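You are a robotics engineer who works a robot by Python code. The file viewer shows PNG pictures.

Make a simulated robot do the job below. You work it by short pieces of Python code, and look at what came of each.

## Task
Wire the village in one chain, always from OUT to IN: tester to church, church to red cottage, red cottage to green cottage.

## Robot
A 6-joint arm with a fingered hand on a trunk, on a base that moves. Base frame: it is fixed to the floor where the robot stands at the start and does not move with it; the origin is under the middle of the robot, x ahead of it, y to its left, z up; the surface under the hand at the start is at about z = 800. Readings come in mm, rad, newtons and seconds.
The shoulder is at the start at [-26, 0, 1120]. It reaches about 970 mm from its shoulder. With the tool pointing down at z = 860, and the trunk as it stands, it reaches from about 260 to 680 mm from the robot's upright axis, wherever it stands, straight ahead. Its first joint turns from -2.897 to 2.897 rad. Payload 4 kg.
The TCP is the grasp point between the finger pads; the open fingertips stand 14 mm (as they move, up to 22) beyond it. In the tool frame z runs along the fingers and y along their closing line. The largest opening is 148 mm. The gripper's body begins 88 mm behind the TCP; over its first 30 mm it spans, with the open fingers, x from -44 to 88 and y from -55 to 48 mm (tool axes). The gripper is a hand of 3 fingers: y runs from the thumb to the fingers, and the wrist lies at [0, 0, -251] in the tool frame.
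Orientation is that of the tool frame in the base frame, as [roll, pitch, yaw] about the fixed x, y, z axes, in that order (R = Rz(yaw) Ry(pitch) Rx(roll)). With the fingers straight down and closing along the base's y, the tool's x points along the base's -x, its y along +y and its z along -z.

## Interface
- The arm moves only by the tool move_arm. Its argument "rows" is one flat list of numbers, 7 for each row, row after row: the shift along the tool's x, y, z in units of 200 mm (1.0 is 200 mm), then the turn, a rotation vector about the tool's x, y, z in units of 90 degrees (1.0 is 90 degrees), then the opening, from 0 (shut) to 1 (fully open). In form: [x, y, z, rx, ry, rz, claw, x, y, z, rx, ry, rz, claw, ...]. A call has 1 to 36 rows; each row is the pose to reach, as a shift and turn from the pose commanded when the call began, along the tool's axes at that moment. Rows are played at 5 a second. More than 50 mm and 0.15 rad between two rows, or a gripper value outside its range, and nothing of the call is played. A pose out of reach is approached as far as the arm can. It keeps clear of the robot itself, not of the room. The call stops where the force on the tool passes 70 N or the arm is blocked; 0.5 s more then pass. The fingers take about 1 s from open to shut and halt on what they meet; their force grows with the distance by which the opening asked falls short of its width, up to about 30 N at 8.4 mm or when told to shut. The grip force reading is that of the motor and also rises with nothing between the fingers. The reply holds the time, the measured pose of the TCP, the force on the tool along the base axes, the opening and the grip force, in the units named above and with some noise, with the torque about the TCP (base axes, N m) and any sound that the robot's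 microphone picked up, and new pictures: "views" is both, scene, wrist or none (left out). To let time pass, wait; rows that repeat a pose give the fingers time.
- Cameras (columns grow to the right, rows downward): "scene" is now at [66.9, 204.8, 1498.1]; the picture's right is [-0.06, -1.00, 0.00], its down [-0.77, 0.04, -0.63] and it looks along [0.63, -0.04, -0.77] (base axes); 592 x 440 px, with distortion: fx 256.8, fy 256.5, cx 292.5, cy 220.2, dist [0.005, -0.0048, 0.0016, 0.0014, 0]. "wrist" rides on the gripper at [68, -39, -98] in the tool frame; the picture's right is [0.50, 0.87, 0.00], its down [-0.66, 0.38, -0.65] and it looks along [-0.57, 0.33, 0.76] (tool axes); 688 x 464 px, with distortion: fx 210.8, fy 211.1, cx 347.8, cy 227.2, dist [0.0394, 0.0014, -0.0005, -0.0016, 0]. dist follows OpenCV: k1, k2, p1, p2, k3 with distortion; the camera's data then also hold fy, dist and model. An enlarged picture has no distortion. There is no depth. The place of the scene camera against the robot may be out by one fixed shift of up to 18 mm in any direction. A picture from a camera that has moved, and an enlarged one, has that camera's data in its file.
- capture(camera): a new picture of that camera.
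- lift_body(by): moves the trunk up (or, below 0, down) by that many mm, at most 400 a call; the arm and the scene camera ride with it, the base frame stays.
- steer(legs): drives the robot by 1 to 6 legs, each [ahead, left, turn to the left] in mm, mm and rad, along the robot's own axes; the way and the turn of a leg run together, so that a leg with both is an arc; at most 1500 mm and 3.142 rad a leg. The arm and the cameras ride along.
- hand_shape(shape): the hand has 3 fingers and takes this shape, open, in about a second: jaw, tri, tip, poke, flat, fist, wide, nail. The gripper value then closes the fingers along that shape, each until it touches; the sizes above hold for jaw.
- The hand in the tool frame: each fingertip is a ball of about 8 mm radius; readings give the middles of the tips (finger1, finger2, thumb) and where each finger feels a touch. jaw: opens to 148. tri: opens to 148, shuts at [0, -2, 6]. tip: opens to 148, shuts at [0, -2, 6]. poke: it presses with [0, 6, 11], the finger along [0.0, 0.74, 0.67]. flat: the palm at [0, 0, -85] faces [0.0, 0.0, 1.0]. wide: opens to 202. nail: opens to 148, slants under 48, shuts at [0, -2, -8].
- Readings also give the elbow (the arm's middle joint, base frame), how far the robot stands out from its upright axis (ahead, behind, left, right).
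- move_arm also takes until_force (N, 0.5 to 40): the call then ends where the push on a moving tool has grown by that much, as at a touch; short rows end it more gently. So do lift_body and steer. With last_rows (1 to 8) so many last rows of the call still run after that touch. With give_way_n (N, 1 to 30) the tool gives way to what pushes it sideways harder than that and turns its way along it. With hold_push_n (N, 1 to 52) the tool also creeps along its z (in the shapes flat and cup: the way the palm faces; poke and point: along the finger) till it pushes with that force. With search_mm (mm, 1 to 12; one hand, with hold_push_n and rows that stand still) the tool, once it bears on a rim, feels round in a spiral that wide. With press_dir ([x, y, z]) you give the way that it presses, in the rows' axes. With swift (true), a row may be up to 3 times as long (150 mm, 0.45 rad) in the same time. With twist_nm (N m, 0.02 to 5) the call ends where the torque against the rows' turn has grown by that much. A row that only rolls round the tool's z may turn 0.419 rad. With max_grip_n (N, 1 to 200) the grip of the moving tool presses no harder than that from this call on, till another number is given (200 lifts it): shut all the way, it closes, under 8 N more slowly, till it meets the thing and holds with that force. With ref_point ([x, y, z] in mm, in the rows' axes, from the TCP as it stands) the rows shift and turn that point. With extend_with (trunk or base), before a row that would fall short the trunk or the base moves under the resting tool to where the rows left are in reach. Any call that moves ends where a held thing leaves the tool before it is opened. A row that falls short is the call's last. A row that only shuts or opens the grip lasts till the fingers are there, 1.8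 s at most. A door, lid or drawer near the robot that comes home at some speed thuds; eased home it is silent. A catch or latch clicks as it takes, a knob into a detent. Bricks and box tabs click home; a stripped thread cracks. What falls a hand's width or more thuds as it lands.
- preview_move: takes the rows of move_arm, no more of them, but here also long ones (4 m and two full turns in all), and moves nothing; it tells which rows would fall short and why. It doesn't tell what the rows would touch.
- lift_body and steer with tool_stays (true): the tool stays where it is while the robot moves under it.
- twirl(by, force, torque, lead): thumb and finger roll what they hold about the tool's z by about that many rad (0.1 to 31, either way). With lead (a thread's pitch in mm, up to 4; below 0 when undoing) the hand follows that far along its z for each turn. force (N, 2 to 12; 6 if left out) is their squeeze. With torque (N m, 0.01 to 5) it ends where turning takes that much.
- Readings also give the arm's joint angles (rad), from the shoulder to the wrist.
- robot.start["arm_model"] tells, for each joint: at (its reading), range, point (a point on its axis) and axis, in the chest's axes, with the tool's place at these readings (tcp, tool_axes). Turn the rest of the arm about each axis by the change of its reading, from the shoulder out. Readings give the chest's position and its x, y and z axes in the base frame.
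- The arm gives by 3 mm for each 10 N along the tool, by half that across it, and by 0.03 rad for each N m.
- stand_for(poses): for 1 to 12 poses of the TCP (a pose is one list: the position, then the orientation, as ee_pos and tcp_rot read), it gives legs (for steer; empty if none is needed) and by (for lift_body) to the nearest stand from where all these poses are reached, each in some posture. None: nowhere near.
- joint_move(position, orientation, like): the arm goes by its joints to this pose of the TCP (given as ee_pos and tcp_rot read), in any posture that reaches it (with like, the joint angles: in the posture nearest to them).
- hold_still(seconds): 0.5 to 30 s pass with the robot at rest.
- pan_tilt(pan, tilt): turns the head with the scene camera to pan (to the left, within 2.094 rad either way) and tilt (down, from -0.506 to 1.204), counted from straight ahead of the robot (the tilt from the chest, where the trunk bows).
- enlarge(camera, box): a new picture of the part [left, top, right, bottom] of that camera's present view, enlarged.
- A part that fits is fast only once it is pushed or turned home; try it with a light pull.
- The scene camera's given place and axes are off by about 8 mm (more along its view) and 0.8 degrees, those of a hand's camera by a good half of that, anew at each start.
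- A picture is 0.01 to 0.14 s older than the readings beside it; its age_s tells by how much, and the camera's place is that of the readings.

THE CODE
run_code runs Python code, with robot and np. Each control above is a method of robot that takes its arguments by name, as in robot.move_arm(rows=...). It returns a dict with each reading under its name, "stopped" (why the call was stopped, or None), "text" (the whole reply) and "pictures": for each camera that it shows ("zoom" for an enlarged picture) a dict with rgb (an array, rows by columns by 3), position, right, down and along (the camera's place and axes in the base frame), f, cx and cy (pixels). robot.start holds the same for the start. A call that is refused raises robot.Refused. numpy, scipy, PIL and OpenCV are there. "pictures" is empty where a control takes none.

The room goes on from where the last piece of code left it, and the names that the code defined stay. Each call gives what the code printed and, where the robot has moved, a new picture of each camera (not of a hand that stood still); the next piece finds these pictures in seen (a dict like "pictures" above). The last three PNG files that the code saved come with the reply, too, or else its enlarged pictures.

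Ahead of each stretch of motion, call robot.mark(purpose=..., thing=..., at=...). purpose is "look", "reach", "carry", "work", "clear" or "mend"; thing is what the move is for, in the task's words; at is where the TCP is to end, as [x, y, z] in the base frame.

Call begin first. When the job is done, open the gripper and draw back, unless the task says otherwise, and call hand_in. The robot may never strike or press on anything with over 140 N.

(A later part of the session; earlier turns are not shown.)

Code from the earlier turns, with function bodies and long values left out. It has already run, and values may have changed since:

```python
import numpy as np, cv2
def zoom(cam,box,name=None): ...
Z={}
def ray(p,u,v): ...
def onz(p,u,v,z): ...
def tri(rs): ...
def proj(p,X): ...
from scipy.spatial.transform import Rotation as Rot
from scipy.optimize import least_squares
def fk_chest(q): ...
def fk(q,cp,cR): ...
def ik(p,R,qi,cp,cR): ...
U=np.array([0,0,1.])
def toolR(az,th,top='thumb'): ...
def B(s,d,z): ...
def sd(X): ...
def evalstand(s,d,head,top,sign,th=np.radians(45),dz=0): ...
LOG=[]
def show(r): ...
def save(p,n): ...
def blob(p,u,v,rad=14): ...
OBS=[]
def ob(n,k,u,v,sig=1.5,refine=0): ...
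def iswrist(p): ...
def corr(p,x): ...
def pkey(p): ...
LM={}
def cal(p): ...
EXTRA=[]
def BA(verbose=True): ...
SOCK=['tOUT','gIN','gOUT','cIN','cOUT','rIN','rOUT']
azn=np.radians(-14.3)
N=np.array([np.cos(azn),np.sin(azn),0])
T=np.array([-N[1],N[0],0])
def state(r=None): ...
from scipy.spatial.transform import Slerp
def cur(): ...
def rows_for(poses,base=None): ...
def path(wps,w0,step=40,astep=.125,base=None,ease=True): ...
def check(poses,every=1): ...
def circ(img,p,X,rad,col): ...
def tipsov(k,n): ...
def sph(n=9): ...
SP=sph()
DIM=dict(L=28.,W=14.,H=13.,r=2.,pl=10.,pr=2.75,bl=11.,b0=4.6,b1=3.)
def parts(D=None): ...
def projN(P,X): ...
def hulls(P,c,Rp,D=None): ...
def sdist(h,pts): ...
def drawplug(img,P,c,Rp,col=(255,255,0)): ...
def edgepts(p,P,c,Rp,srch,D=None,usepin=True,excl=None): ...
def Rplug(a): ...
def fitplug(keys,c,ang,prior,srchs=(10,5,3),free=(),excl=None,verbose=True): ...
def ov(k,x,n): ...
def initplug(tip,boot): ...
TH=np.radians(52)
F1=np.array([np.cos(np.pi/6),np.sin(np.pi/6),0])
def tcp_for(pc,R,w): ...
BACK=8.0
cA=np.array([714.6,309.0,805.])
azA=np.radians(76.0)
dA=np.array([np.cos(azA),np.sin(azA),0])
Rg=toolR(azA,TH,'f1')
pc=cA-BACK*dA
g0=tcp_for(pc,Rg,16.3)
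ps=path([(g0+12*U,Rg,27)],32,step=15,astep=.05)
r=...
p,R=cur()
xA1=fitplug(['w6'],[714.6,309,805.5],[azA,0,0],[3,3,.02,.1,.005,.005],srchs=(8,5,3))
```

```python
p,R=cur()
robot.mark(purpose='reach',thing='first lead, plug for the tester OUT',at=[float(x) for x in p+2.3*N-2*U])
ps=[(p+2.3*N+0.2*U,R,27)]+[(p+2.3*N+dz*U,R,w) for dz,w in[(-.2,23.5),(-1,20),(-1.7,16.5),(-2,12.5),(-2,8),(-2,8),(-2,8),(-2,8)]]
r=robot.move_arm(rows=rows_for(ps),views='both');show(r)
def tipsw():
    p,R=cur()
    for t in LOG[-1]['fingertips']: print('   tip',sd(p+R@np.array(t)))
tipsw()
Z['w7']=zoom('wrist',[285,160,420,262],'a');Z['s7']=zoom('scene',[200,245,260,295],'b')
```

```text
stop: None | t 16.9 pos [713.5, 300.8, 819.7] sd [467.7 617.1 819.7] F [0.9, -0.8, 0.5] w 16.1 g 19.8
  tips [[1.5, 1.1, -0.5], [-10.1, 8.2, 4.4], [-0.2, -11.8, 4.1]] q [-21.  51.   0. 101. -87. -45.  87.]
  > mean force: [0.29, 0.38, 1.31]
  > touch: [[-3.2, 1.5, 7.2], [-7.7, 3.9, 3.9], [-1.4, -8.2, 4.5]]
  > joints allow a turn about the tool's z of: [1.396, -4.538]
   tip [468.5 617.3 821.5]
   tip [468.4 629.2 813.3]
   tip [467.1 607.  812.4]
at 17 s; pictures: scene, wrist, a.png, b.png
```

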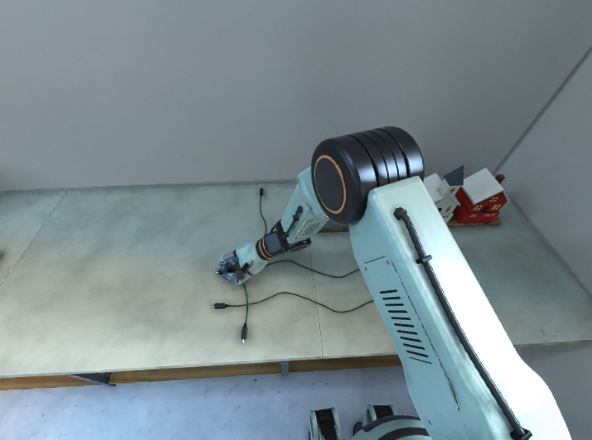

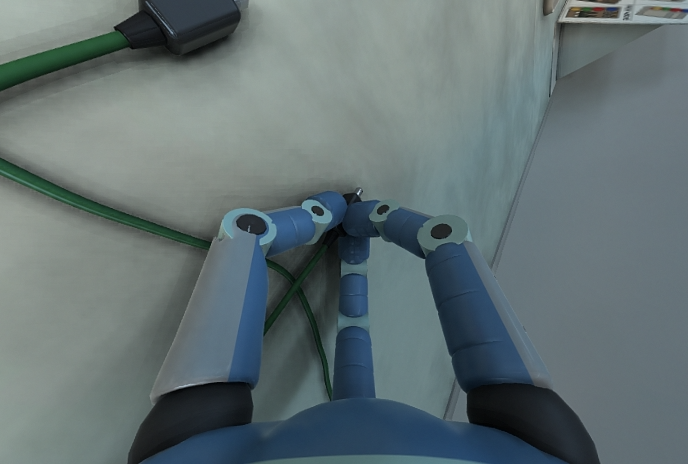

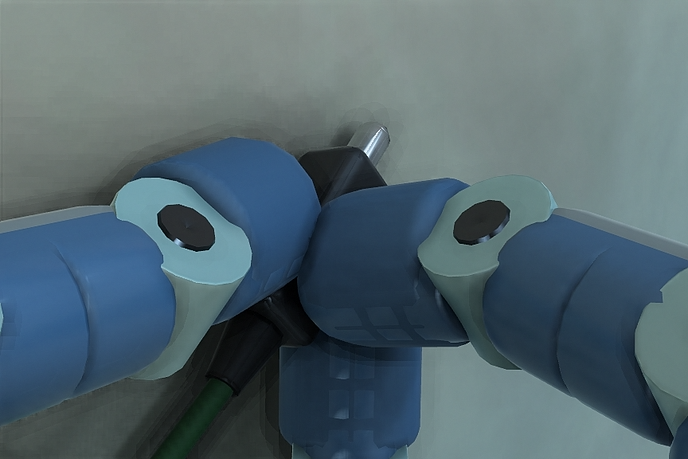

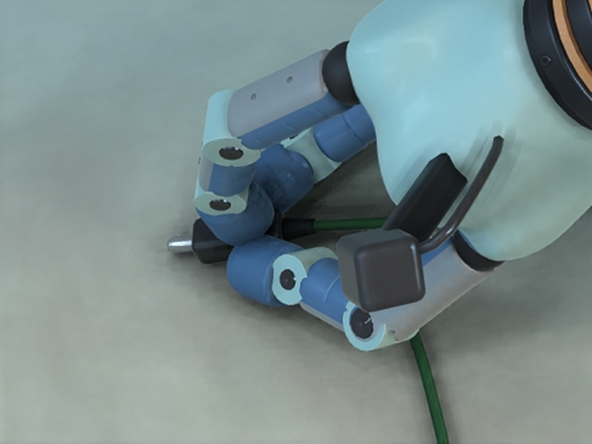

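```python
p,R=cur()
for t in [[-3.2,1.5,7.2],[-7.7,3.9,3.9],[-1.4,-8.2,4.5]]: print('touch',sd(p+R@np.array(t)))
for n,a,b in [('tip',(380,129),(168,244)),('boot',(220,386),(315,225))]:
    X,e=tri([ray(cal(Z['w7']),*a),ray(cal(Z['s7']),*b)]);print(n,sd(X),np.round(e,1), sd(onz(cal(Z['w7']),*a,805.5)), sd(onz(cal(Z['s7']),*b,805.5)))
for n,a,b in [('tip0',(367,172),(167,245)),('boot0',(230,355),(315,237))]:
    X,e=tri([ray(cal(Z['w6']),*a),ray(cal(Z['s6']),*b)]);print(n,sd(X),np.round(e,1), sd(onz(cal(Z['w6']),*a,805.5)), sd(onz(cal(Z['s6']),*b,805.5)))
Z['s7z']=zoom('scene',[210,258,240,284],'c')
tipsov('w7','a');tipsov('s7','b')
```

```text
touch [472.1 620.  813.7]
touch [467.9 624.3 813.6]
touch [467.9 610.7 812.7]
tip [500.4 616.5 805.4] [0.4 0.4] [500.3 616.  805.5] [500.3 616.9 805.5]
boot [452.6 621.6 805. ] [0.2 0.2] [452.6 621.  805.5] [452.3 621.5 805.5]
tip0 [500.3 615.9 806.4] [0.2 0.2] [501.  616.3 805.5] [500.5 616.6 805.5]
boot0 [452.2 618.1 803.5] [0. 0.] [451.5 616.8 805.5] [451.8 617.  805.5]
at 17 s; pictures: c.png, a.png, b.png
```

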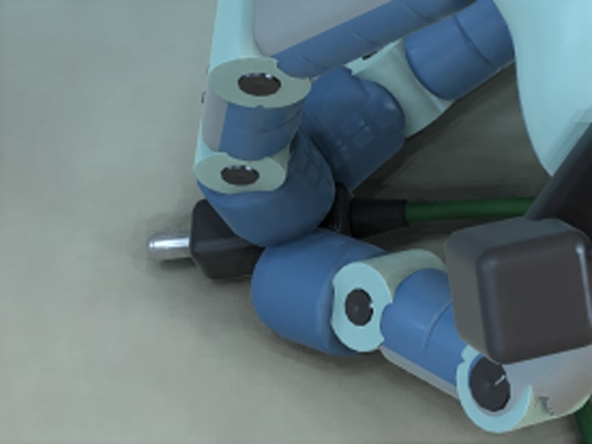

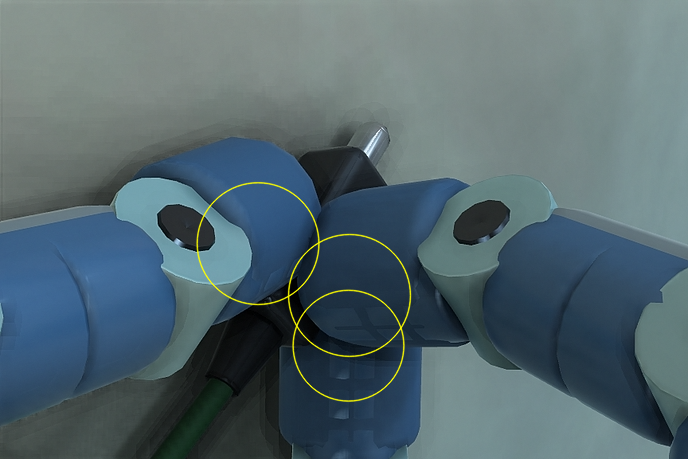

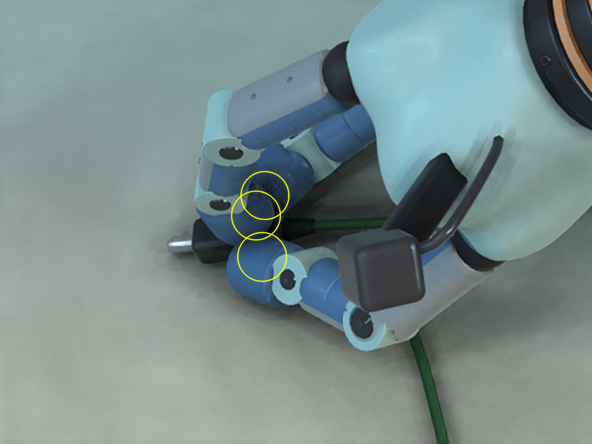

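```python
p,R=cur()
robot.mark(purpose='carry',thing='first lead to the tester OUT',at=[float(x) for x in LM['tOUT']-25*N+12*U])
ps=[(p+dz*U-ds*T,R,8) for dz,ds in[(2,0),(6,0),(12,1),(20,4),(28,10),(34,16)]]
r=robot.move_arm(rows=rows_for(ps),views='both');show(r);tipsw()
Z['w8']=zoom('wrist',[285,160,420,262],'a');Z['s8']=zoom('scene',[200,240,260,290],'b')
```

```text
stop: None | t 18.6 pos [707.9, 286.3, 853.5] sd [452.3 615.3 853.5] F [0.2, -0.1, -0.1] w 16.2 g 20.3
  tips [[0.6, 1.4, -0.8], [-11.0, 7.2, 3.8], [-0.2, -11.8, 4.1]] q [-20.  46.   0. 104. -90. -45.  89.]
  > touch: [[-3.1, 0.2, 7.6], [-9.2, 2.5, 4.4], [-2.1, -7.8, 4.5]]
  > joints allow a turn about the tool's z of: [1.396, -4.538]
   tip [452.4 616.2 855. ]
   tip [451.7 627.  846.5]
   tip [451.7 605.2 846.2]
at 19 s; pictures: scene, wrist, a.png, b.png
```

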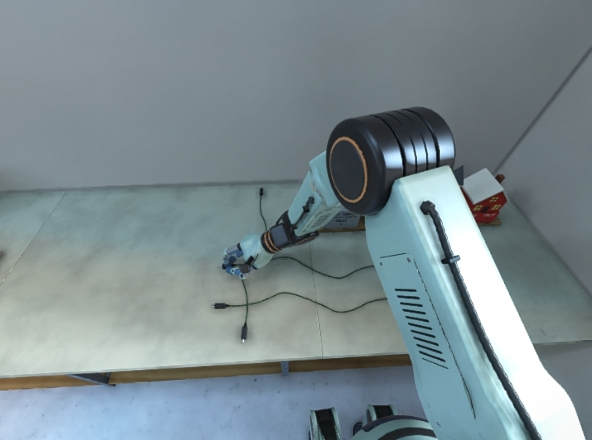

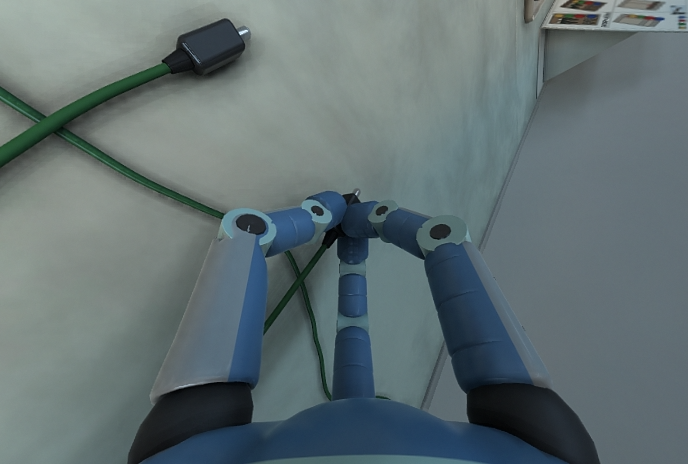

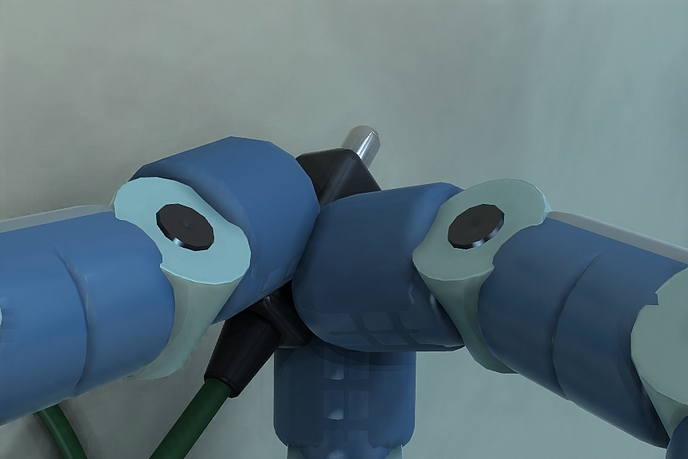

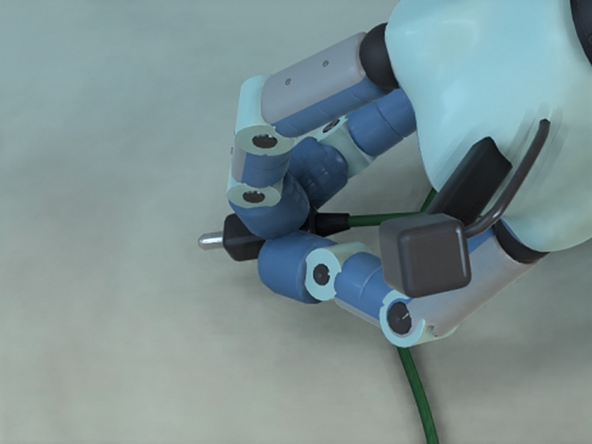

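```python
p,R=cur()
res={}
for n,a,b in [('tip',(366,131),(199.5,242)),('boot',(220,386),(348,221))]:
    X,e=tri([ray(cal(Z['w8']),*a),ray(cal(Z['s8']),*b)]);print(n,sd(X),np.round(e,1));res[n]=X
d=res['tip']-res['boot'];print(np.linalg.norm(d),sd(d))
def fingermask(p,grow=4):
    im=cv2.GaussianBlur(p['rgb'].astype(np.float32),(0,0),1.5)
    m=((im[...,2]>1.45*im[...,0]+4)&(im[...,2]>1.12*im[...,1]+3)&(im[...,2]>45)).astype(np.uint8)
    m=cv2.morphologyEx(m,cv2.MORPH_OPEN,np.ones((7,7),np.uint8))
    return cv2.dilate(m,np.ones((2*grow+1,2*grow+1),np.uint8))>0
def ang_of(d): return [np.arctan2(d[1],d[0]),-np.arcsin(d[2]/np.linalg.norm(d)),0]
x8=fitplug(['w8','s8'],(res['tip']+res['boot'])/2,ang_of(d),[3,3,3,.1,.1,.2],srchs=(6,4,3),excl={k:fingermask(Z[k],7) for k in('w8','s8')})
ov('w8',x8,'a');ov('s8',x8,'b')
```

```text
tip [484.2 616.5 833.4] [1.1 1.1]
boot [437.5 623.8 831.7] [0.2 0.2]
47.274316090548474 [46.7 -7.3  1.7]
c [714.7 294.  832.3] sd [461.4 620.  832.3] ang [85.6 -2.7 -4.4] {} med 0.39 n 145
at 19 s; pictures: a.png, b.png
```

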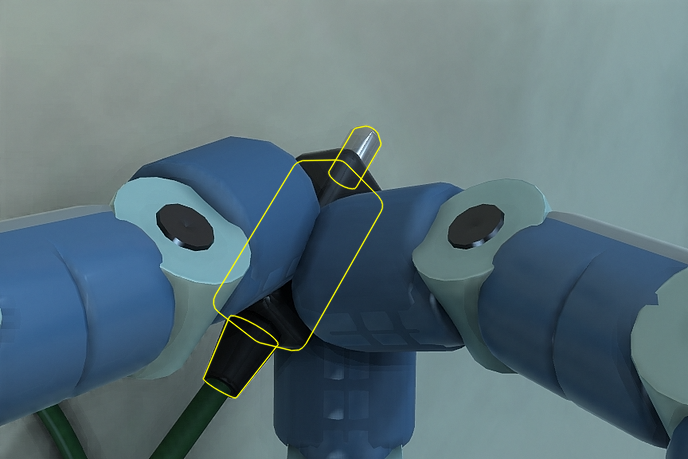

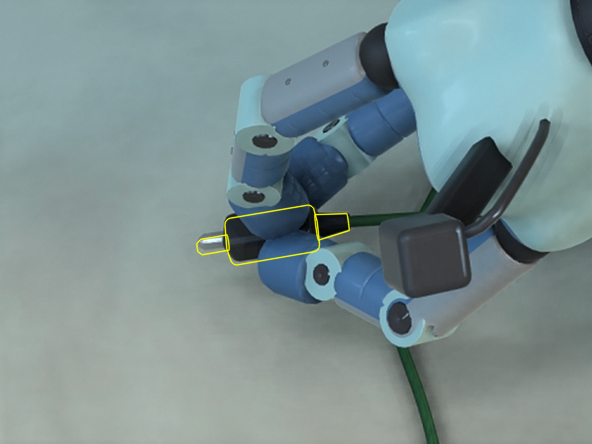

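```python
p7,R7,*_=state(LOG[-2]);p8,R8=cur()
t7=onz(cal(Z['w7']),380,129,805.5);b7=onz(cal(Z['w7']),220,386,805.5)
x7=fitplug(['w7'],(t7+b7)/2,ang_of(t7-b7),[2,2,.1,.1,.01,.01],srchs=(6,4,3),excl={'w7':fingermask(Z['w7'],7)})
ov('w7',x7,'a')
c=p8+R8@R7.T@(x7[:3]-p7)
x8=fitplug(['w8'],c,[x7[3]+.04,0,0],[1.5,1.5,.5,.1,.1,.1],srchs=(12,6,4,3),excl={'w8':fingermask(Z['w8'],7)})
ov('w8',x8,'b')
x8b=fitplug(['w8','s8'],x8[:3],x8[3:6],[1.5,1.5,.1,.1,.1,.1],srchs=(6,4,3),excl={k:fingermask(Z[k],7) for k in('w8','s8')})
ov('s8',x8,'c')
```

```text
c [717.1 309.9 805.5] sd [477.5 618.4 805.5] ang [82.1  0.3 -0. ] {} med 0.68 n 94
c [710.8 293.7 839.2] sd [460.1 616.2 839.2] ang [80.2 -1.2 -0.1] {} med 0.37 n 78
c [710.8 293.6 839.2] sd [460.  616.3 839.2] ang [80.3 -1.2 -2.1] {} med 0.58 n 133
at 19 s; pictures: a.png, b.png, c.png
```

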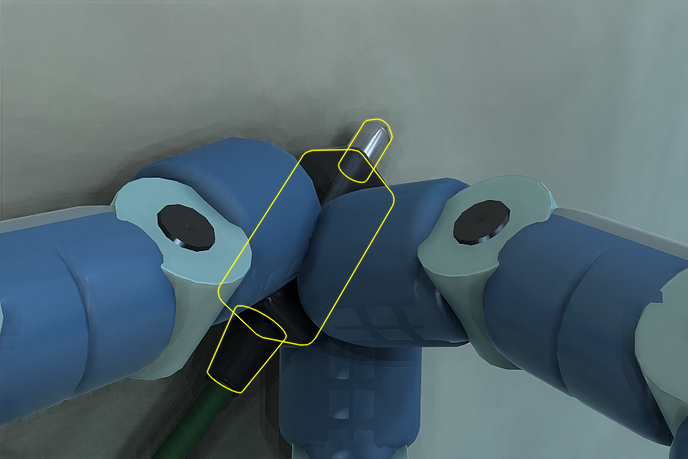

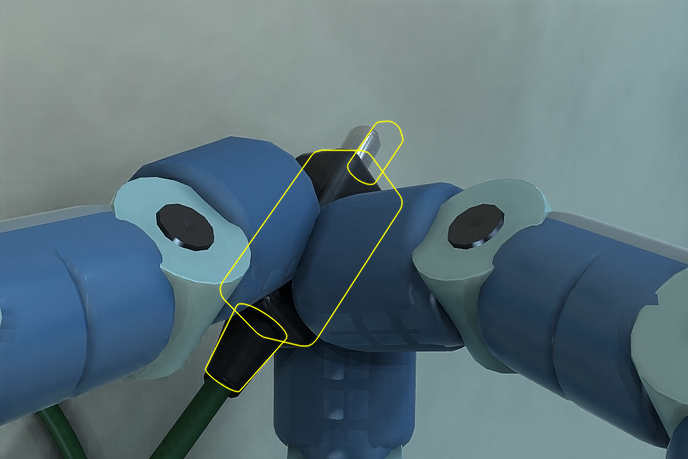

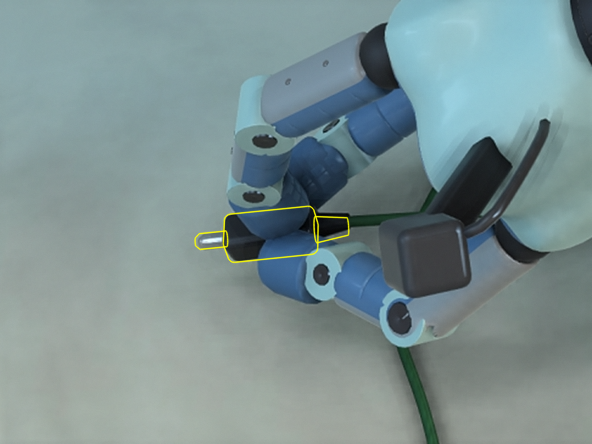

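```python
p,R=cur()
tipw=onz(cal(Z['w8']),366,131,838.5);bootw=onz(cal(Z['w8']),220,386,839.2)
ax=tipw-bootw;ax/=np.linalg.norm(ax);print(sd(tipw),np.degrees(ang_of(ax)))
H=dict(tip=R.T@(tipw-p),ax=R.T@ax)
def align(R,ax_tool,target):
    """turn R about the vertical, then about the horizontal, so that the plug's axis lies along target"""
    a=R@ax_tool;dy=np.arctan2(target[1],target[0])-np.arctan2(a[1],a[0])
    R1=Rot.from_rotvec(dy*U).as_matrix()@R;a=R1@ax_tool
    c=np.cross(a,target);s=np.linalg.norm(c)
    return Rot.from_rotvec(c/max(s,1e-9)*np.arcsin(s)).as_matrix()@R1
Ri=align(R,H['ax'],N)
S=LM['tOUT'].copy();S[2]=836
pre=S-18*N-Ri@H['tip'];print(sd(pre))
Rm=Slerp([0,1],Rot.from_matrix([R,Ri]))(.55).as_matrix()
ps=path([(B(270,625,895),Rm,8),(pre-25*N+12*U,Ri,8),(pre,Ri,8)],8,step=32,astep=.11);check(ps,3)
r=robot.move_arm(rows=rows_for(ps+[ps[-1]]),views='both');show(r);tipsw()
Z['w9']=zoom('wrist',[300,140,435,262],'a')
```

```text
[479.9 611.8 838.5] [83.7  0.9  0. ]
[108.2 708.2 850.6]
0 [442.7 614.  858.1] [-19.  44. 107. -86. -44.  87.] 0.0 8
3 [384.2 610.6 879.6] [-16.  36. 123. -62. -43.  73.] 0.0 8
6 [324.  614.6 891.7] [-14.  32. 134. -40. -46.  63.] 0.0 8
9 [262.4 627.  894.9] [-12.  30. 140. -21. -49.  59.] 0.0 8
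12 [186.8 648.9 887.5] [ -8.  31. 141.  -7. -52.  58.] 0.0 8
15 [121.2 674.5 870.6] [ -7.  35. 137.   9. -53.  59.] 0.0 8
18 [108.2 708.2 850.6] [ -8.  39. 130.  17. -50.  58.] 0.0 8
stop: None | t 23.1 pos [713.9, -69.5, 848.3] sd [109.  708.9 848.3] F [0.1, 0.0, -0.1] w 16.1 g 29.9
  tips [[-0.4, 0.9, -0.6], [-11.0, 7.2, 3.8], [-0.2, -11.8, 4.1]] q [ -8.  40.   0. 129.  17. -50.  58.]
  > touch: [[-3.0, -1.8, 5.8], [-9.5, 2.9, 4.1], [-1.1, -7.6, 3.9]]
  > joints allow a turn about the tool's z of: [1.92, -4.014]
   tip [108.1 708.4 848.7]
   tip [ 97.4 706.9 841.2]
   tip [119.1 709.8 841. ]
at 23 s; pictures: scene, wrist, a.png
```

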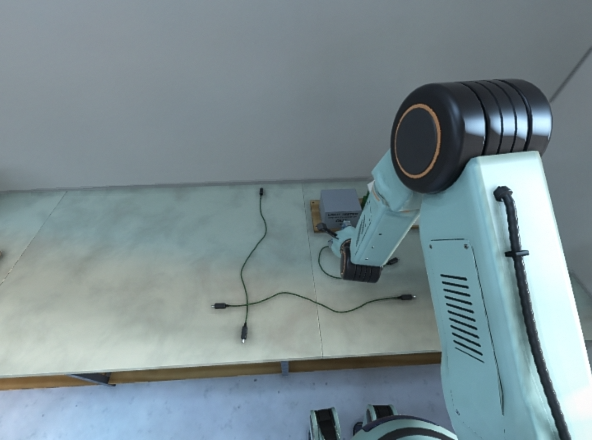

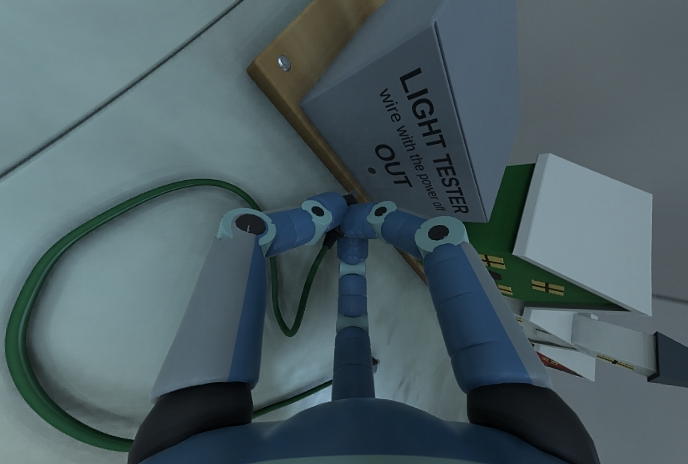

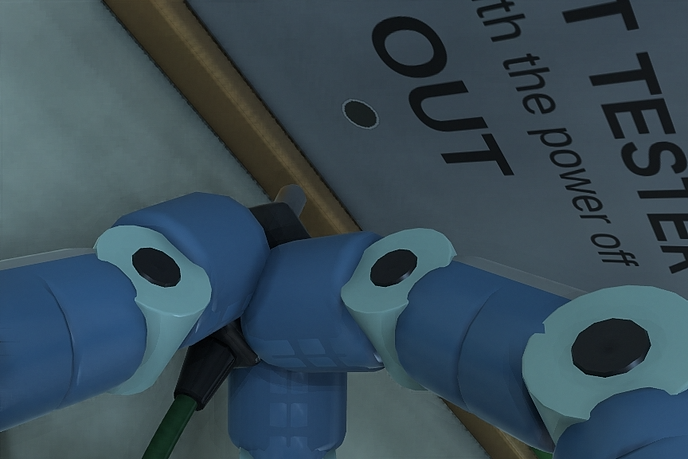

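```python
def bright(p,g=.6,n=None,grid=50):
    im=p['rgb'].astype(float)/255;im=(np.clip(im/np.percentile(im,99.5),0,1)**g*255).astype(np.uint8).copy()
    if grid:
        for x in range(0,im.shape[1],grid):
            for y in range(0,im.shape[0],grid): cv2.circle(im,(x,y),1,(255,0,0),-1)
    if n: save(im,n)
    return im
Z['w9p']=zoom('wrist',[335,180,375,210]);bright(Z['w9p'],n='a')
Z['w9b']=zoom('wrist',[312,222,362,260]);bright(Z['w9b'],n='b')
Z['s9']=zoom('scene',[315,205,375,255]);bright(Z['s9'],n='c',g=.8,grid=0)
```

```text
at 23 s; pictures: a.png, b.png, c.png
```

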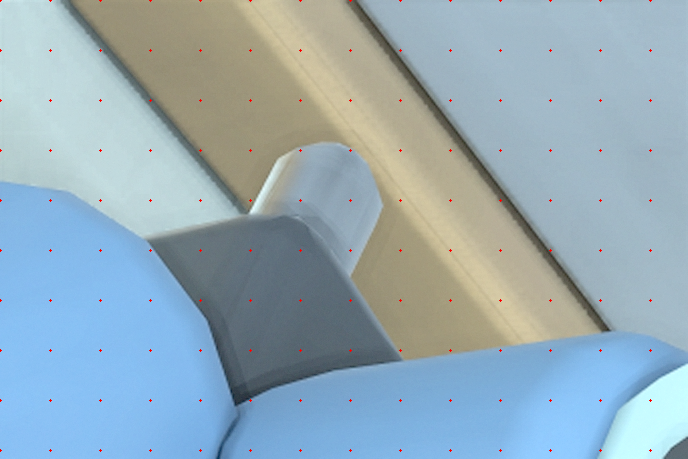

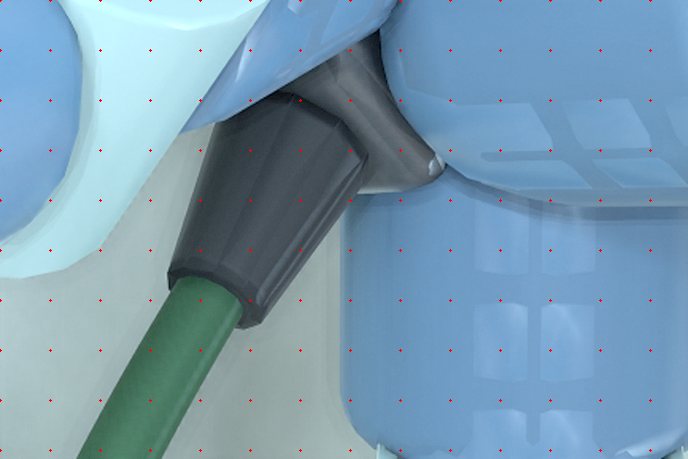

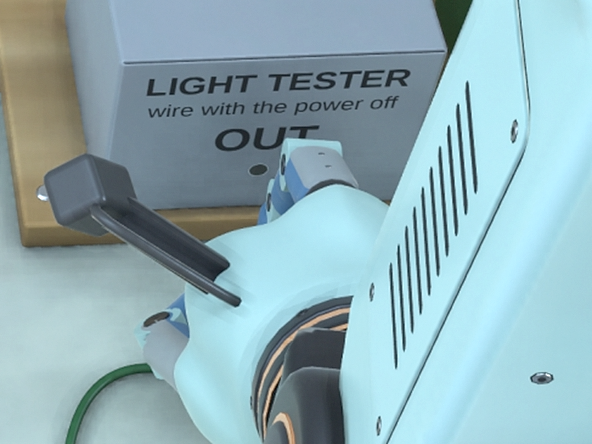

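```python
bright(Z['w4b'],n='a')
def crop(p,box,s):
    q=dict(p);x0,y0,x1,y1=box
    q['rgb']=cv2.resize(p['rgb'][y0:y1,x0:x1],None,fx=s,fy=s,interpolation=cv2.INTER_CUBIC)
    q['f']=p['f']*s;q['cx']=(p['cx']-x0+.5)*s-.5;q['cy']=(p['cy']-y0+.5)*s-.5;return q
Z['w6c']=crop(Z['w6'],(130,150,474,380),2);bright(Z['w6c'],n='b')
Z['w2c']=crop(Z['w2p'],(300,75,472,190),4);bright(Z['w2c'],n='c')
```

```text
at 23 s; pictures: a.png, b.png, c.png
```

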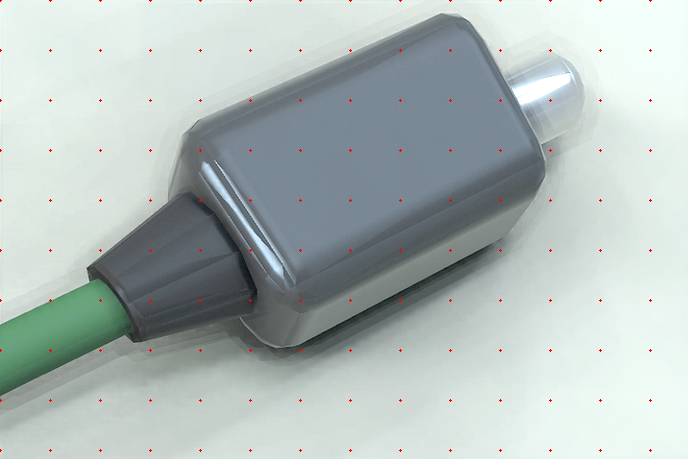

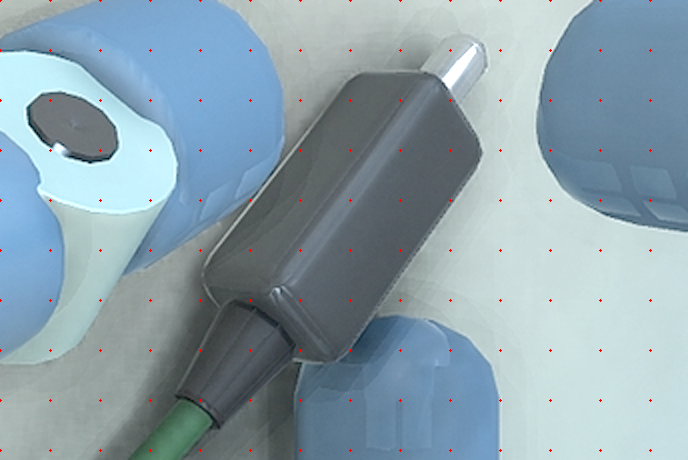

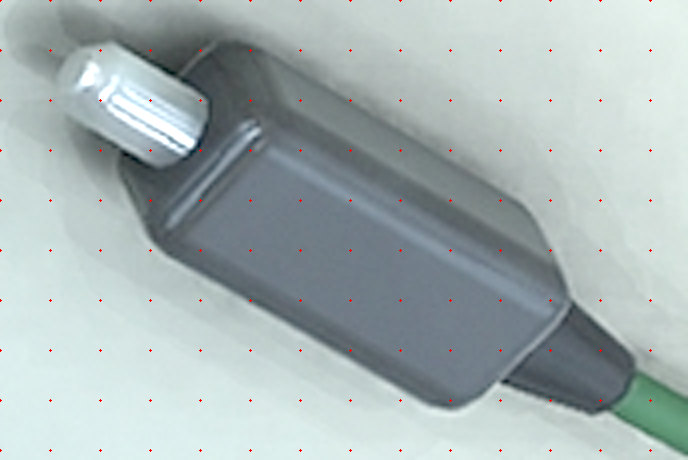

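```python
DIM.update(pc=1.2,pd=1.0)
def parts(D=None):
    D=D or DIM;h=np.array([D['L'],D['W'],D['H']])/2-D['r']
    body=np.concatenate([h*np.array([a,b,c])+D['r']*SP for a in(-1,1) for b in(-1,1) for c in(-1,1)])
    an=np.linspace(0,2*np.pi,32,endpoint=False);ring=lambda x,r:np.c_[np.full(32,x),r*np.cos(an),r*np.sin(an)]
    pin=np.r_[ring(D['L']/2,D['pr']),ring(D['L']/2+D['pl']-D['pc'],D['pr']),ring(D['L']/2+D['pl'],D['pr']-D['pd'])]
    boot=np.r_[ring(-D['L']/2,D['b0']),ring(-D['L']/2-D['bl'],D['b1'])]
    return body,pin,boot
def mres(MP,c,Rp,D=None):
    r=[]
    for k,pl in MP.items():
        P=cal(Z[k]);hs=hulls(P,c,Rp,D);sc=P['f']/((c-P['position'])@P['along'])
        for j in range(3):
            if len(pl[j]): r.append(sdist(hs[j],np.array(pl[j],float))/max(1.2,.1*sc))
    return np.concatenate(r)
M1={'w4b':[[(200,118),(320,62),(440,14),(462,16),(485,45),(520,110),(545,160),(544,180),(520,218),(500,242),(400,292),(300,343),(277,347),(252,335),(168,197),(180,150)],[(508,78),(548,50),(570,62),(582,85),(584,108),(578,122),(543,141)],[(185,191),(135,228),(88,268),(135,341),(200,327),(245,315)]]}
M2={'w6c':[[(350,80),(365,72),(400,72),(440,79),(465,117),(481,152),(440,220),(400,281),(360,340),(335,361),(305,361),(204,285),(203,272),(250,208),(300,141)],[(422,68),(445,41),(463,34),(480,41),(488,60),(460,100)],[(222,306),(200,348),(177,393),(219,427),(255,393),(290,360)]]}
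M3={'w2c':[[(190,65),(218,41),(250,43),(350,102),(450,160),(520,201),(550,255),(568,295),(480,394),(452,409),(425,402),(300,330),(170,258),(150,238),(120,178)],[(115,42),(160,68),(85,46),(62,70),(58,92),(70,115),(110,142)],[(572,302),(610,335),(636,362),(595,413),(550,398),(505,384)]]}
names=['L','W','H','r','pl','pr','bl','b0','b1','pc','pd']
def f(x):
    D=dict(zip(names,x[9:]));r=[]
    for i,M in enumerate((M1,M2,M3)): r.append(mres(M,np.r_[x[3*i:3*i+2],799.5+D['H']/2],Rplug([x[3*i+2],0,0]),D))
    return np.concatenate(r+[(x[9:]-np.array([DIM[n] for n in names]))/1.])
x0=np.r_[615,331,np.radians(74),714.8,309.5,np.radians(76.9),487.6,-163.1,np.radians(-104.3),[DIM[n] for n in names]]
so=least_squares(f,x0,loss='soft_l1');print(so.x[:9],np.degrees(so.x[2:9:3]),dict(zip(names,so.x[9:].round(2).tolist())),np.sqrt(np.mean(so.fun**2)))
DIM.update(zip(names,so.x[9:]))
def mfit(MP,c,ang,prior,extra=None):
    x0=np.r_[c,ang]
    so=least_squares(lambda x:np.r_[mres(MP,x[:3],Rplug(x[3:])),(x-x0)/np.array(prior)],x0,loss='soft_l1',x_scale=[1,1,1,.03,.03,.03])
    x=so.x;sg=np.sqrt(np.diag(np.linalg.inv(so.jac.T@so.jac)))
    tip=x[:3]+Rplug(x[3:])[:,0]*(DIM['L']/2+DIM['pl'])
    print('c sd',sd(x[:3]),'+-',sg[:3],'yaw vs N,pitch down,roll',np.degrees(x[3:]-[azn,0,0]),'+-',np.degrees(sg[3:]),'tip sd',sd(tip),'rms',np.sqrt(np.mean(so.fun[:-6]**2)).round(2))
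    return x
M9={'w9p':[[(152,238),(200,224),(250,215),(295,216),(312,230),(350,279),(375,320),(400,358)],[(252,208),(265,183),(277,160),(300,147),(325,142),(345,147),(365,163),(382,203),(367,240),(352,272)],[]],
    'w9b':[[(362,193),(400,191),(430,181),(444,167)],[],[(215,125),(190,205),(168,272),(170,287),(242,328),(258,323),(300,267),(348,203)]]}
p,R=cur()
x9=mfit(M9,p+R@(H['tip']-23.6*H['ax']),[azn,0.1,0],[3,3,3,.3,.3,.3])
def ovb(k,x,n):
    img=bright(Z[k],grid=0);drawplug(img,cal(Z[k]),x[:3],Rplug(x[3:6]),(255,0,0));save(img,n)
ovb('w9p',x9,'a');ovb('w9b',x9,'b');ovb('w9',x9,'c')
```

```text
[ 615.   331.8    1.3  714.4  309.1    1.3  487.5 -163.    -1.8] [  74.    76.3 -104.6] {'L': 29.74, 'W': 12.9, 'H': 13.19, 'r': 2.88, 'pl': 9.03, 'pr': 2.65, 'bl': 10.26, 'b0': 4.12, 'b1': 2.43, 'pc': 1.07, 'pd': 0.82} 1.3938851206025076
c sd [107.3 715.5 835.1] +- [0.1 0.4 0.5] yaw vs N,pitch down,roll [-6.3 12.6 -1.2] +- [0.4 0.4 1.4] tip sd [104.7 738.6 829.9] rms 0.92
at 23 s; pictures: a.png, b.png, c.png
```

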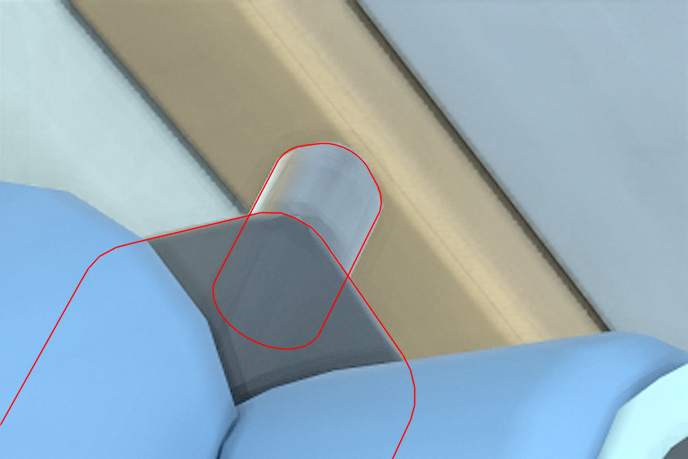

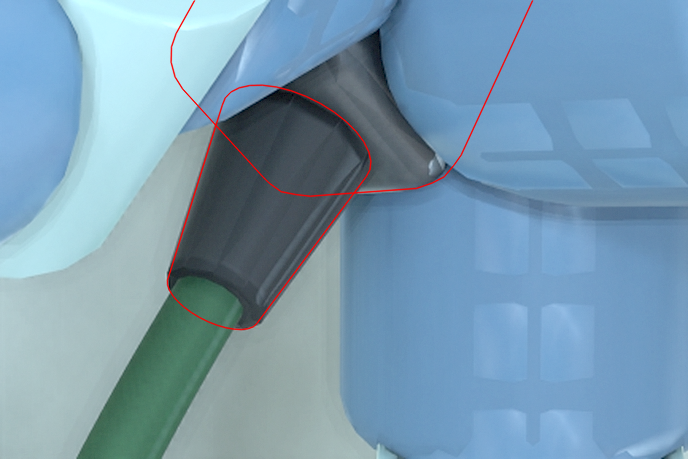

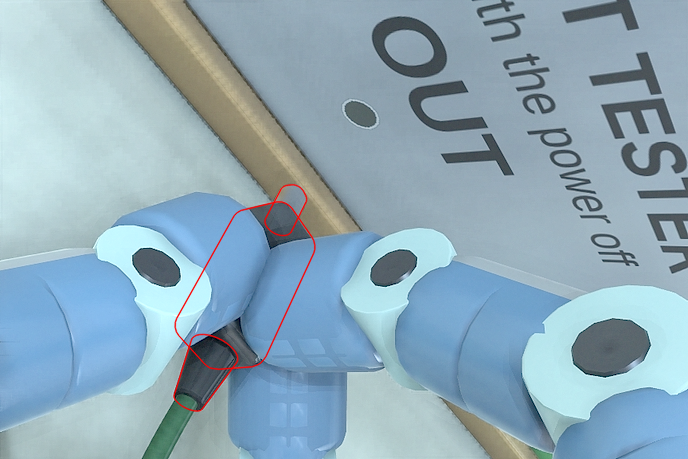

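```python
ob('tOUT','w9',360,114,refine=26)
Z['w9s']=zoom('wrist',[240,35,330,115],'a')
Z['w9t']=zoom('wrist',[400,0,490,70],'b')
Z['w9r']=zoom('wrist',[440,190,560,320],'c')
ob('tOUT','s9',258.5,169.5,refine=16)
print(OBS[-2:])
```

```text
[('tOUT', 'w9', np.float64(360.06613944833623), np.float64(113.67455669877408), 0.6), ('tOUT', 's9', np.float64(257.95229963570125), np.float64(169.43192167577413), 0.6)]
at 23 s; pictures: a.png, b.png, c.png
```

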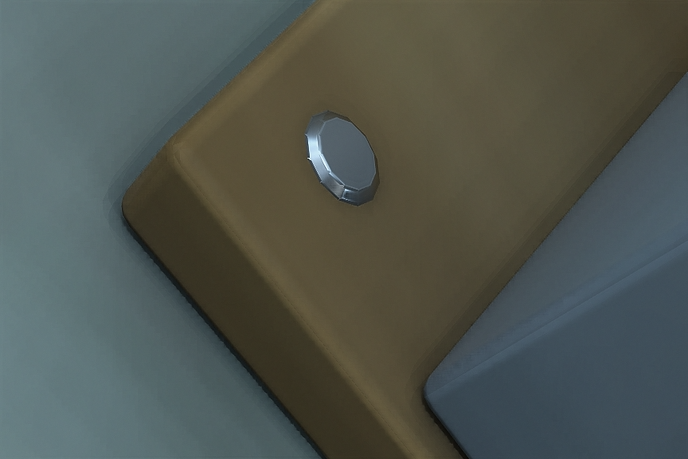

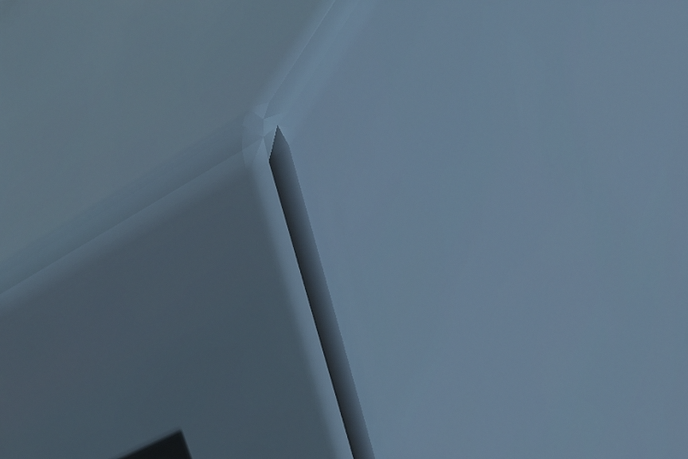

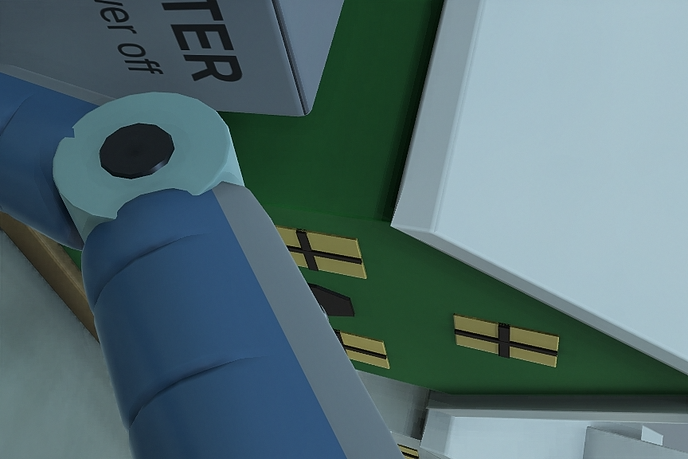

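```python
ob('screwL','w9s',347,154,6);ob('tc1','w9t',268,135,10);ob('tc2','w9r',305,114,4)
ob('tc1','s9',123,63,2);ob('tc2','s9',446,51,2)
ob('Al_tip','w6',368,171,3);ob('Al_boot','w6',230,355,3)
EXTRA.append(lambda L,w,s:(L['Ar_tip'][2]-806)/0.7)
EXTRA.append(lambda L,w,s:np.array([(L[n]-L['gIN'])@np.cross(L['tOUT']-L['rOUT'],U)/487 for n in SOCK if n!='gIN'])/0.3)
BA()
x9=mfit(M9,x9[:3],x9[3:],[3,3,3,.3,.3,.3])
```

```text
w [-4.7 -1.2  0.6] [0.48, 0.56, -0.2] +- [0.8 0.7 0.8] [0.1, 0.1, 0.1]
s [-9.5 11.7  3. ] [0.16, 0.44, -0.08] +- [1.5 2.9 1.6] rms 0.3285106112905177
Al_boot [707.4 283.3 806.2] sd [449.2 615.5 806.2] +- [0.8 0.7 0.9]
Al_tip [718.8 330.7 806.4] sd [498.  614.8 806.4] +- [0.9 0.9 0.9]
Ar_boot [ 594.3 -162.6  806.6] sd [-10.8 616.1 806.6] +- [0.9 0.8 0.9]
Ar_tip [ 582.4 -210.   806.4] sd [-59.6 616.2 806.4] +- [0.8 0.7 0.7]
Bl_boot [607.9 306.  806.5] sd [446.7 513.5 806.5] +- [0.7 0.8 0.9]
Bl_tip [621.1 353.4 805.9] sd [495.9 514.6 805.9] +- [0.9 0.9 1. ]
Br_boot [ 494.6 -138.9  806.4] sd [-12.4 513.6 806.4] +- [0.5 0.6 0.8]
Br_tip [ 482.1 -187.1  806.5] sd [-62.2 513.4 806.5] +- [0.7 0.7 0.9]
Cf_boot [993.4 132.7 804.2] sd [373.9 929.8 804.2] +- [7.1 1.  3.9]
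cIN [ 689.6 -351.9  836.8] sd [-170.7  755.1  836.8] +- [0.8 0.6 0.9]
cOUT [ 676.4 -404.2  836.8] sd [-224.7  755.3  836.8] +- [0.8 0.7 1. ]
gIN [ 727.3 -201.7  836.9] sd [-15.8 754.6 836.9] +- [0.6 0.5 0.9]
gOUT [ 714.2 -254.   836.8] sd [-69.7 754.8 836.8] +- [0.6 0.5 0.9]
rIN [ 651.7 -502.1  836.8] sd [-325.6  755.5  836.8] +- [1.  0.8 1. ]
rOUT [ 638.5 -554.4  836.8] sd [-379.5  755.7  836.8] +- [1.1 0.9 1. ]
screw [ 634.4 -612.8  814.6] sd [-437.1  766.1  814.6] +- [1.6 1.5 1.5]
screwL [785.8 -12.2 814.6] sd [182.2 764.4 814.6] +- [2.  0.9 2.2]
screwLb [891.5 -38.5 815.1] sd [182.9 873.4 815.1] +- [3.1 1.4 2.4]
tOUT [757.3 -82.3 837. ] sd [107.3 754.2 837. ] +- [0.6 0.5 0.9]
tc1 [772.4 -28.2 897.9] sd [163.4 755.4 897.9] +- [0.8 0.6 0.9]
tc2 [ 744.2 -137.4  898.2] sd [ 50.7 755.1 898.2] +- [0.7 0.7 0.9]
xAC [702.8 258.2 801.2] sd [423.8 617.2 801.2] +- [1.4 0.9 1.8]
c sd [107.3 714.5 834. ] +- [0.1 0.4 0.5] yaw vs N,pitch down,roll [-6.3 12.6 -1.3] +- [0.4 0.4 1.4] tip sd [104.8 737.7 828.8] rms 0.92
at 23 s; pictures: none, as the robot has not moved
```

```python
def inhand(x):
    p,R=cur();Rp=Rplug(x[3:]);return dict(tip=R.T@(x[:3]+Rp[:,0]*(DIM['L']/2+DIM['pl'])-p),ax=R.T@Rp[:,0],c=R.T@(x[:3]-p),R=R.T@Rp)
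def predict(H):
    p,R=cur();return np.r_[p+R@H['c'],Rot.from_matrix(R@H['R']).as_euler('ZYX')]
H=inhand(x9);p,R=cur()
S=LM['tOUT'].copy()
Ri=align(R,H['ax'],N);pre=S-4*N-Ri@H['tip'];print(sd(pre),np.degrees(np.arccos(-Ri[2,2])))
ps=path([(pre,Ri,8)],8,step=8,astep=.06);check(ps,3)
r=robot.move_arm(rows=rows_for(ps+[ps[-1]]),views='wrist');show(r);tipsw()
def shots(tag,H):
    Z[tag+'p']=zoom('wrist',[335,172,385,212]);Z[tag+'b']=zoom('wrist',[312,222,362,260])
    x=predict(H)
    for k,n in((tag+'p','a'),(tag+'b','b')):
        img=bright(Z[k]);
        for h in hulls(cal(Z[k]),x[:3],Rplug(x[3:])):
            V=h.points[h.vertices];V=np.r_[V,V[:1]];L=np.r_[0,np.cumsum(np.linalg.norm(np.diff(V,axis=0),axis=1))]
            for s in np.arange(0,L[-1],14): cv2.circle(img,(int(round(np.interp(s,L,V[:,0]))),int(round(np.interp(s,L,V[:,1])))),1,(255,255,0),-1)
        save(img,n)
    print('predicted tip',sd(x[:3]+Rplug(x[3:])[:,0]*(DIM['L']/2+DIM['pl'])),np.degrees(x[3:]-[azn,0,0]))
shots('w10',H)
```

```text
[108.3 717.6 849.8] 64.8456177266774
0 [108.9 709.7 848.4] [ -7.  40. 130.  15. -51.  58.] 0.0 8
3 [108.6 714.4 849.2] [ -6.  44. 130.   9. -63.  60.] 0.0 8
6 [108.3 717.6 849.8] [ -4.  47. 130.   5. -70.  60.] 0.0 8
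stop: None | t 25.2 pos [721.4, -73.3, 849.4] sd [107.2 717.2 849.4] F [-0.1, 0.0, -0.1] w 16.1 g 29.8
  tips [[-0.4, 0.9, -0.6], [-11.0, 7.2, 3.8], [-0.2, -11.8, 4.1]] q [ -5.  47.   0. 130.   6. -71.  60.]
  > touch: [[-3.0, -1.8, 6.1], [-9.1, 2.8, 3.3], [-1.8, -7.9, 3.7]]
  > joints allow a turn about the tool's z of: [1.92, -4.014]
   tip [106.2 716.6 849.7]
   tip [ 95.4 717.8 842.4]
   tip [117.3 718.5 842.2]
predicted tip [105.9 749.8 836.8] [-0.4 -0.3 -1.4]
at 25 s; pictures: scene, wrist, a.png, b.png
```

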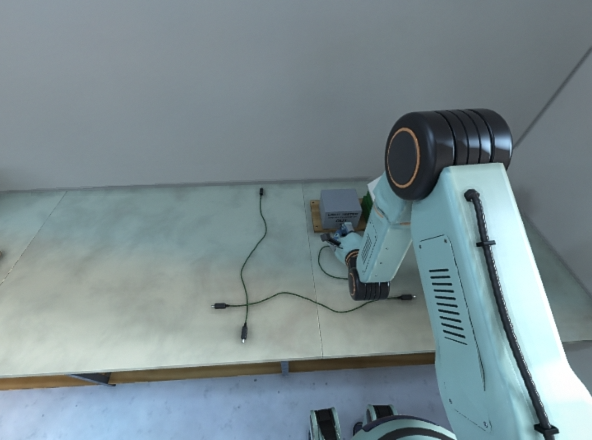

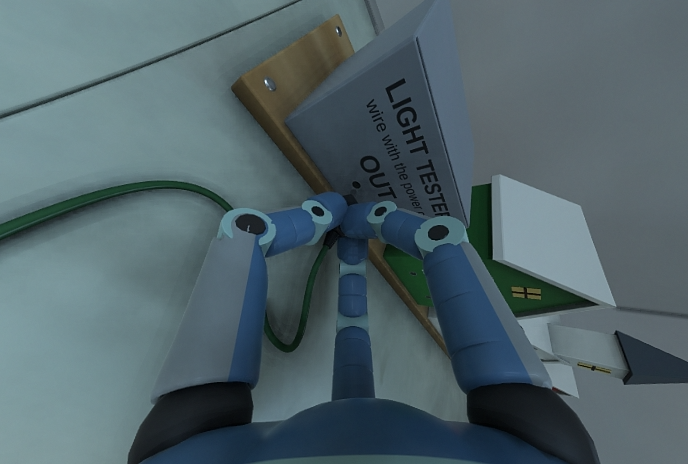

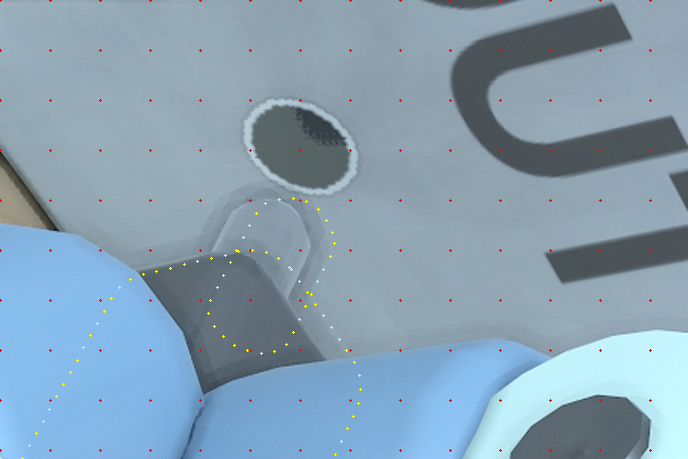

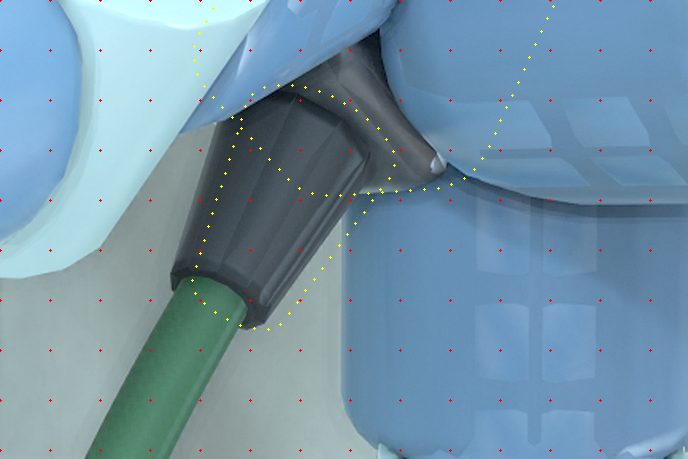

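```python
M10={'w10p':[[(140,272),(190,260),(240,253),(258,262),(287,299),(322,356)],[(214,250),(230,210),(250,200),(270,198),(292,207),(308,240),(300,270),(287,298)],[]],
    'w10b':[[(362,193),(400,191),(430,181),(444,167)],[],[(215,125),(192,205),(171,272),(173,287),(246,328),(262,323),(302,267),(350,203)]]}
x=predict(H);x10=mfit(M10,x[:3],x[3:],[3,3,3,.3,.3,.3])
def tip_of(x): return x[:3]+Rplug(x[3:])[:,0]*(DIM['L']/2+DIM['pl'])
def ond(P,u,v,d):
    o,dd=ray(P,u,v);return o+dd*(d-o@N)/(dd@N)
print('hole',sd(ond(cal(Z['w10p']),300.5,146.5,754.2)))
ob('tOUT','w10p',300.5,146.5,2)
Z['s10']=zoom('scene',[315,205,375,255]);bright(Z['s10'],n='c',g=.8,grid=0)
for k in('w9','w9p','w9b','w10p','w10b'): print(k,Z[k]['position'],(Z[k]['along']*1000).round(1))
for r_ in LOG[-2:]:
    p,R,*_=state(r_);print(p+R@[68,-39,-98],r_['pictures']['wrist']['position'])
BA(False);print(sd(LM['tOUT']));x10=mfit(M10,x[:3],x[3:],[3,3,3,.3,.3,.3]);print('hole',sd(ond(cal(Z['w10p']),300.5,146.5,LM['tOUT']@N)))
```

```text
c sd [106.3 725.8 835.2] +- [0.3 0.4 0.4] yaw vs N,pitch down,roll [-0.   0.1 -0.9] +- [0.4 0.5 2.3] tip sd [106.3 749.7 835.2] rms 1.1
hole [108.2 754.2 836.5]
w9 [689.2  12.4 940. ] [ 163.4 -671.1 -723.1]
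w9p [689.2  12.4 940. ] [ 163.4 -671.1 -723.1]
w9b [689.2  12.4 940. ] [ 163.4 -671.1 -723.1]
w10p [669.7  11.  926.1] [ 378.1 -689.1 -618.2]
w10b [669.7  11.  926.1] [ 378.1 -689.1 -618.2]
[689.   12.9 939.6] [689.2  12.4 940. ]
[669.8  11.  926.7] [669.7  11.  926.1]
w [-4.4 -1.2  0.8] [0.48, 0.53, -0.18] +- [0.8 0.6 0.8] [0.1, 0.1, 0.1]
s [-10.   11.5   3. ] [0.16, 0.46, -0.06] +- [1.5 2.9 1.6] rms 0.3283631740196554
[107.5 754.4 836.9]
c sd [106.1 726.  835.4] +- [0.3 0.4 0.4] yaw vs N,pitch down,roll [-0.1  0.1 -0.9] +- [0.4 0.5 2.3] tip sd [106.  749.9 835.4] rms 1.11
hole [108.  754.4 836.6]
at 25 s; pictures: c.png
```

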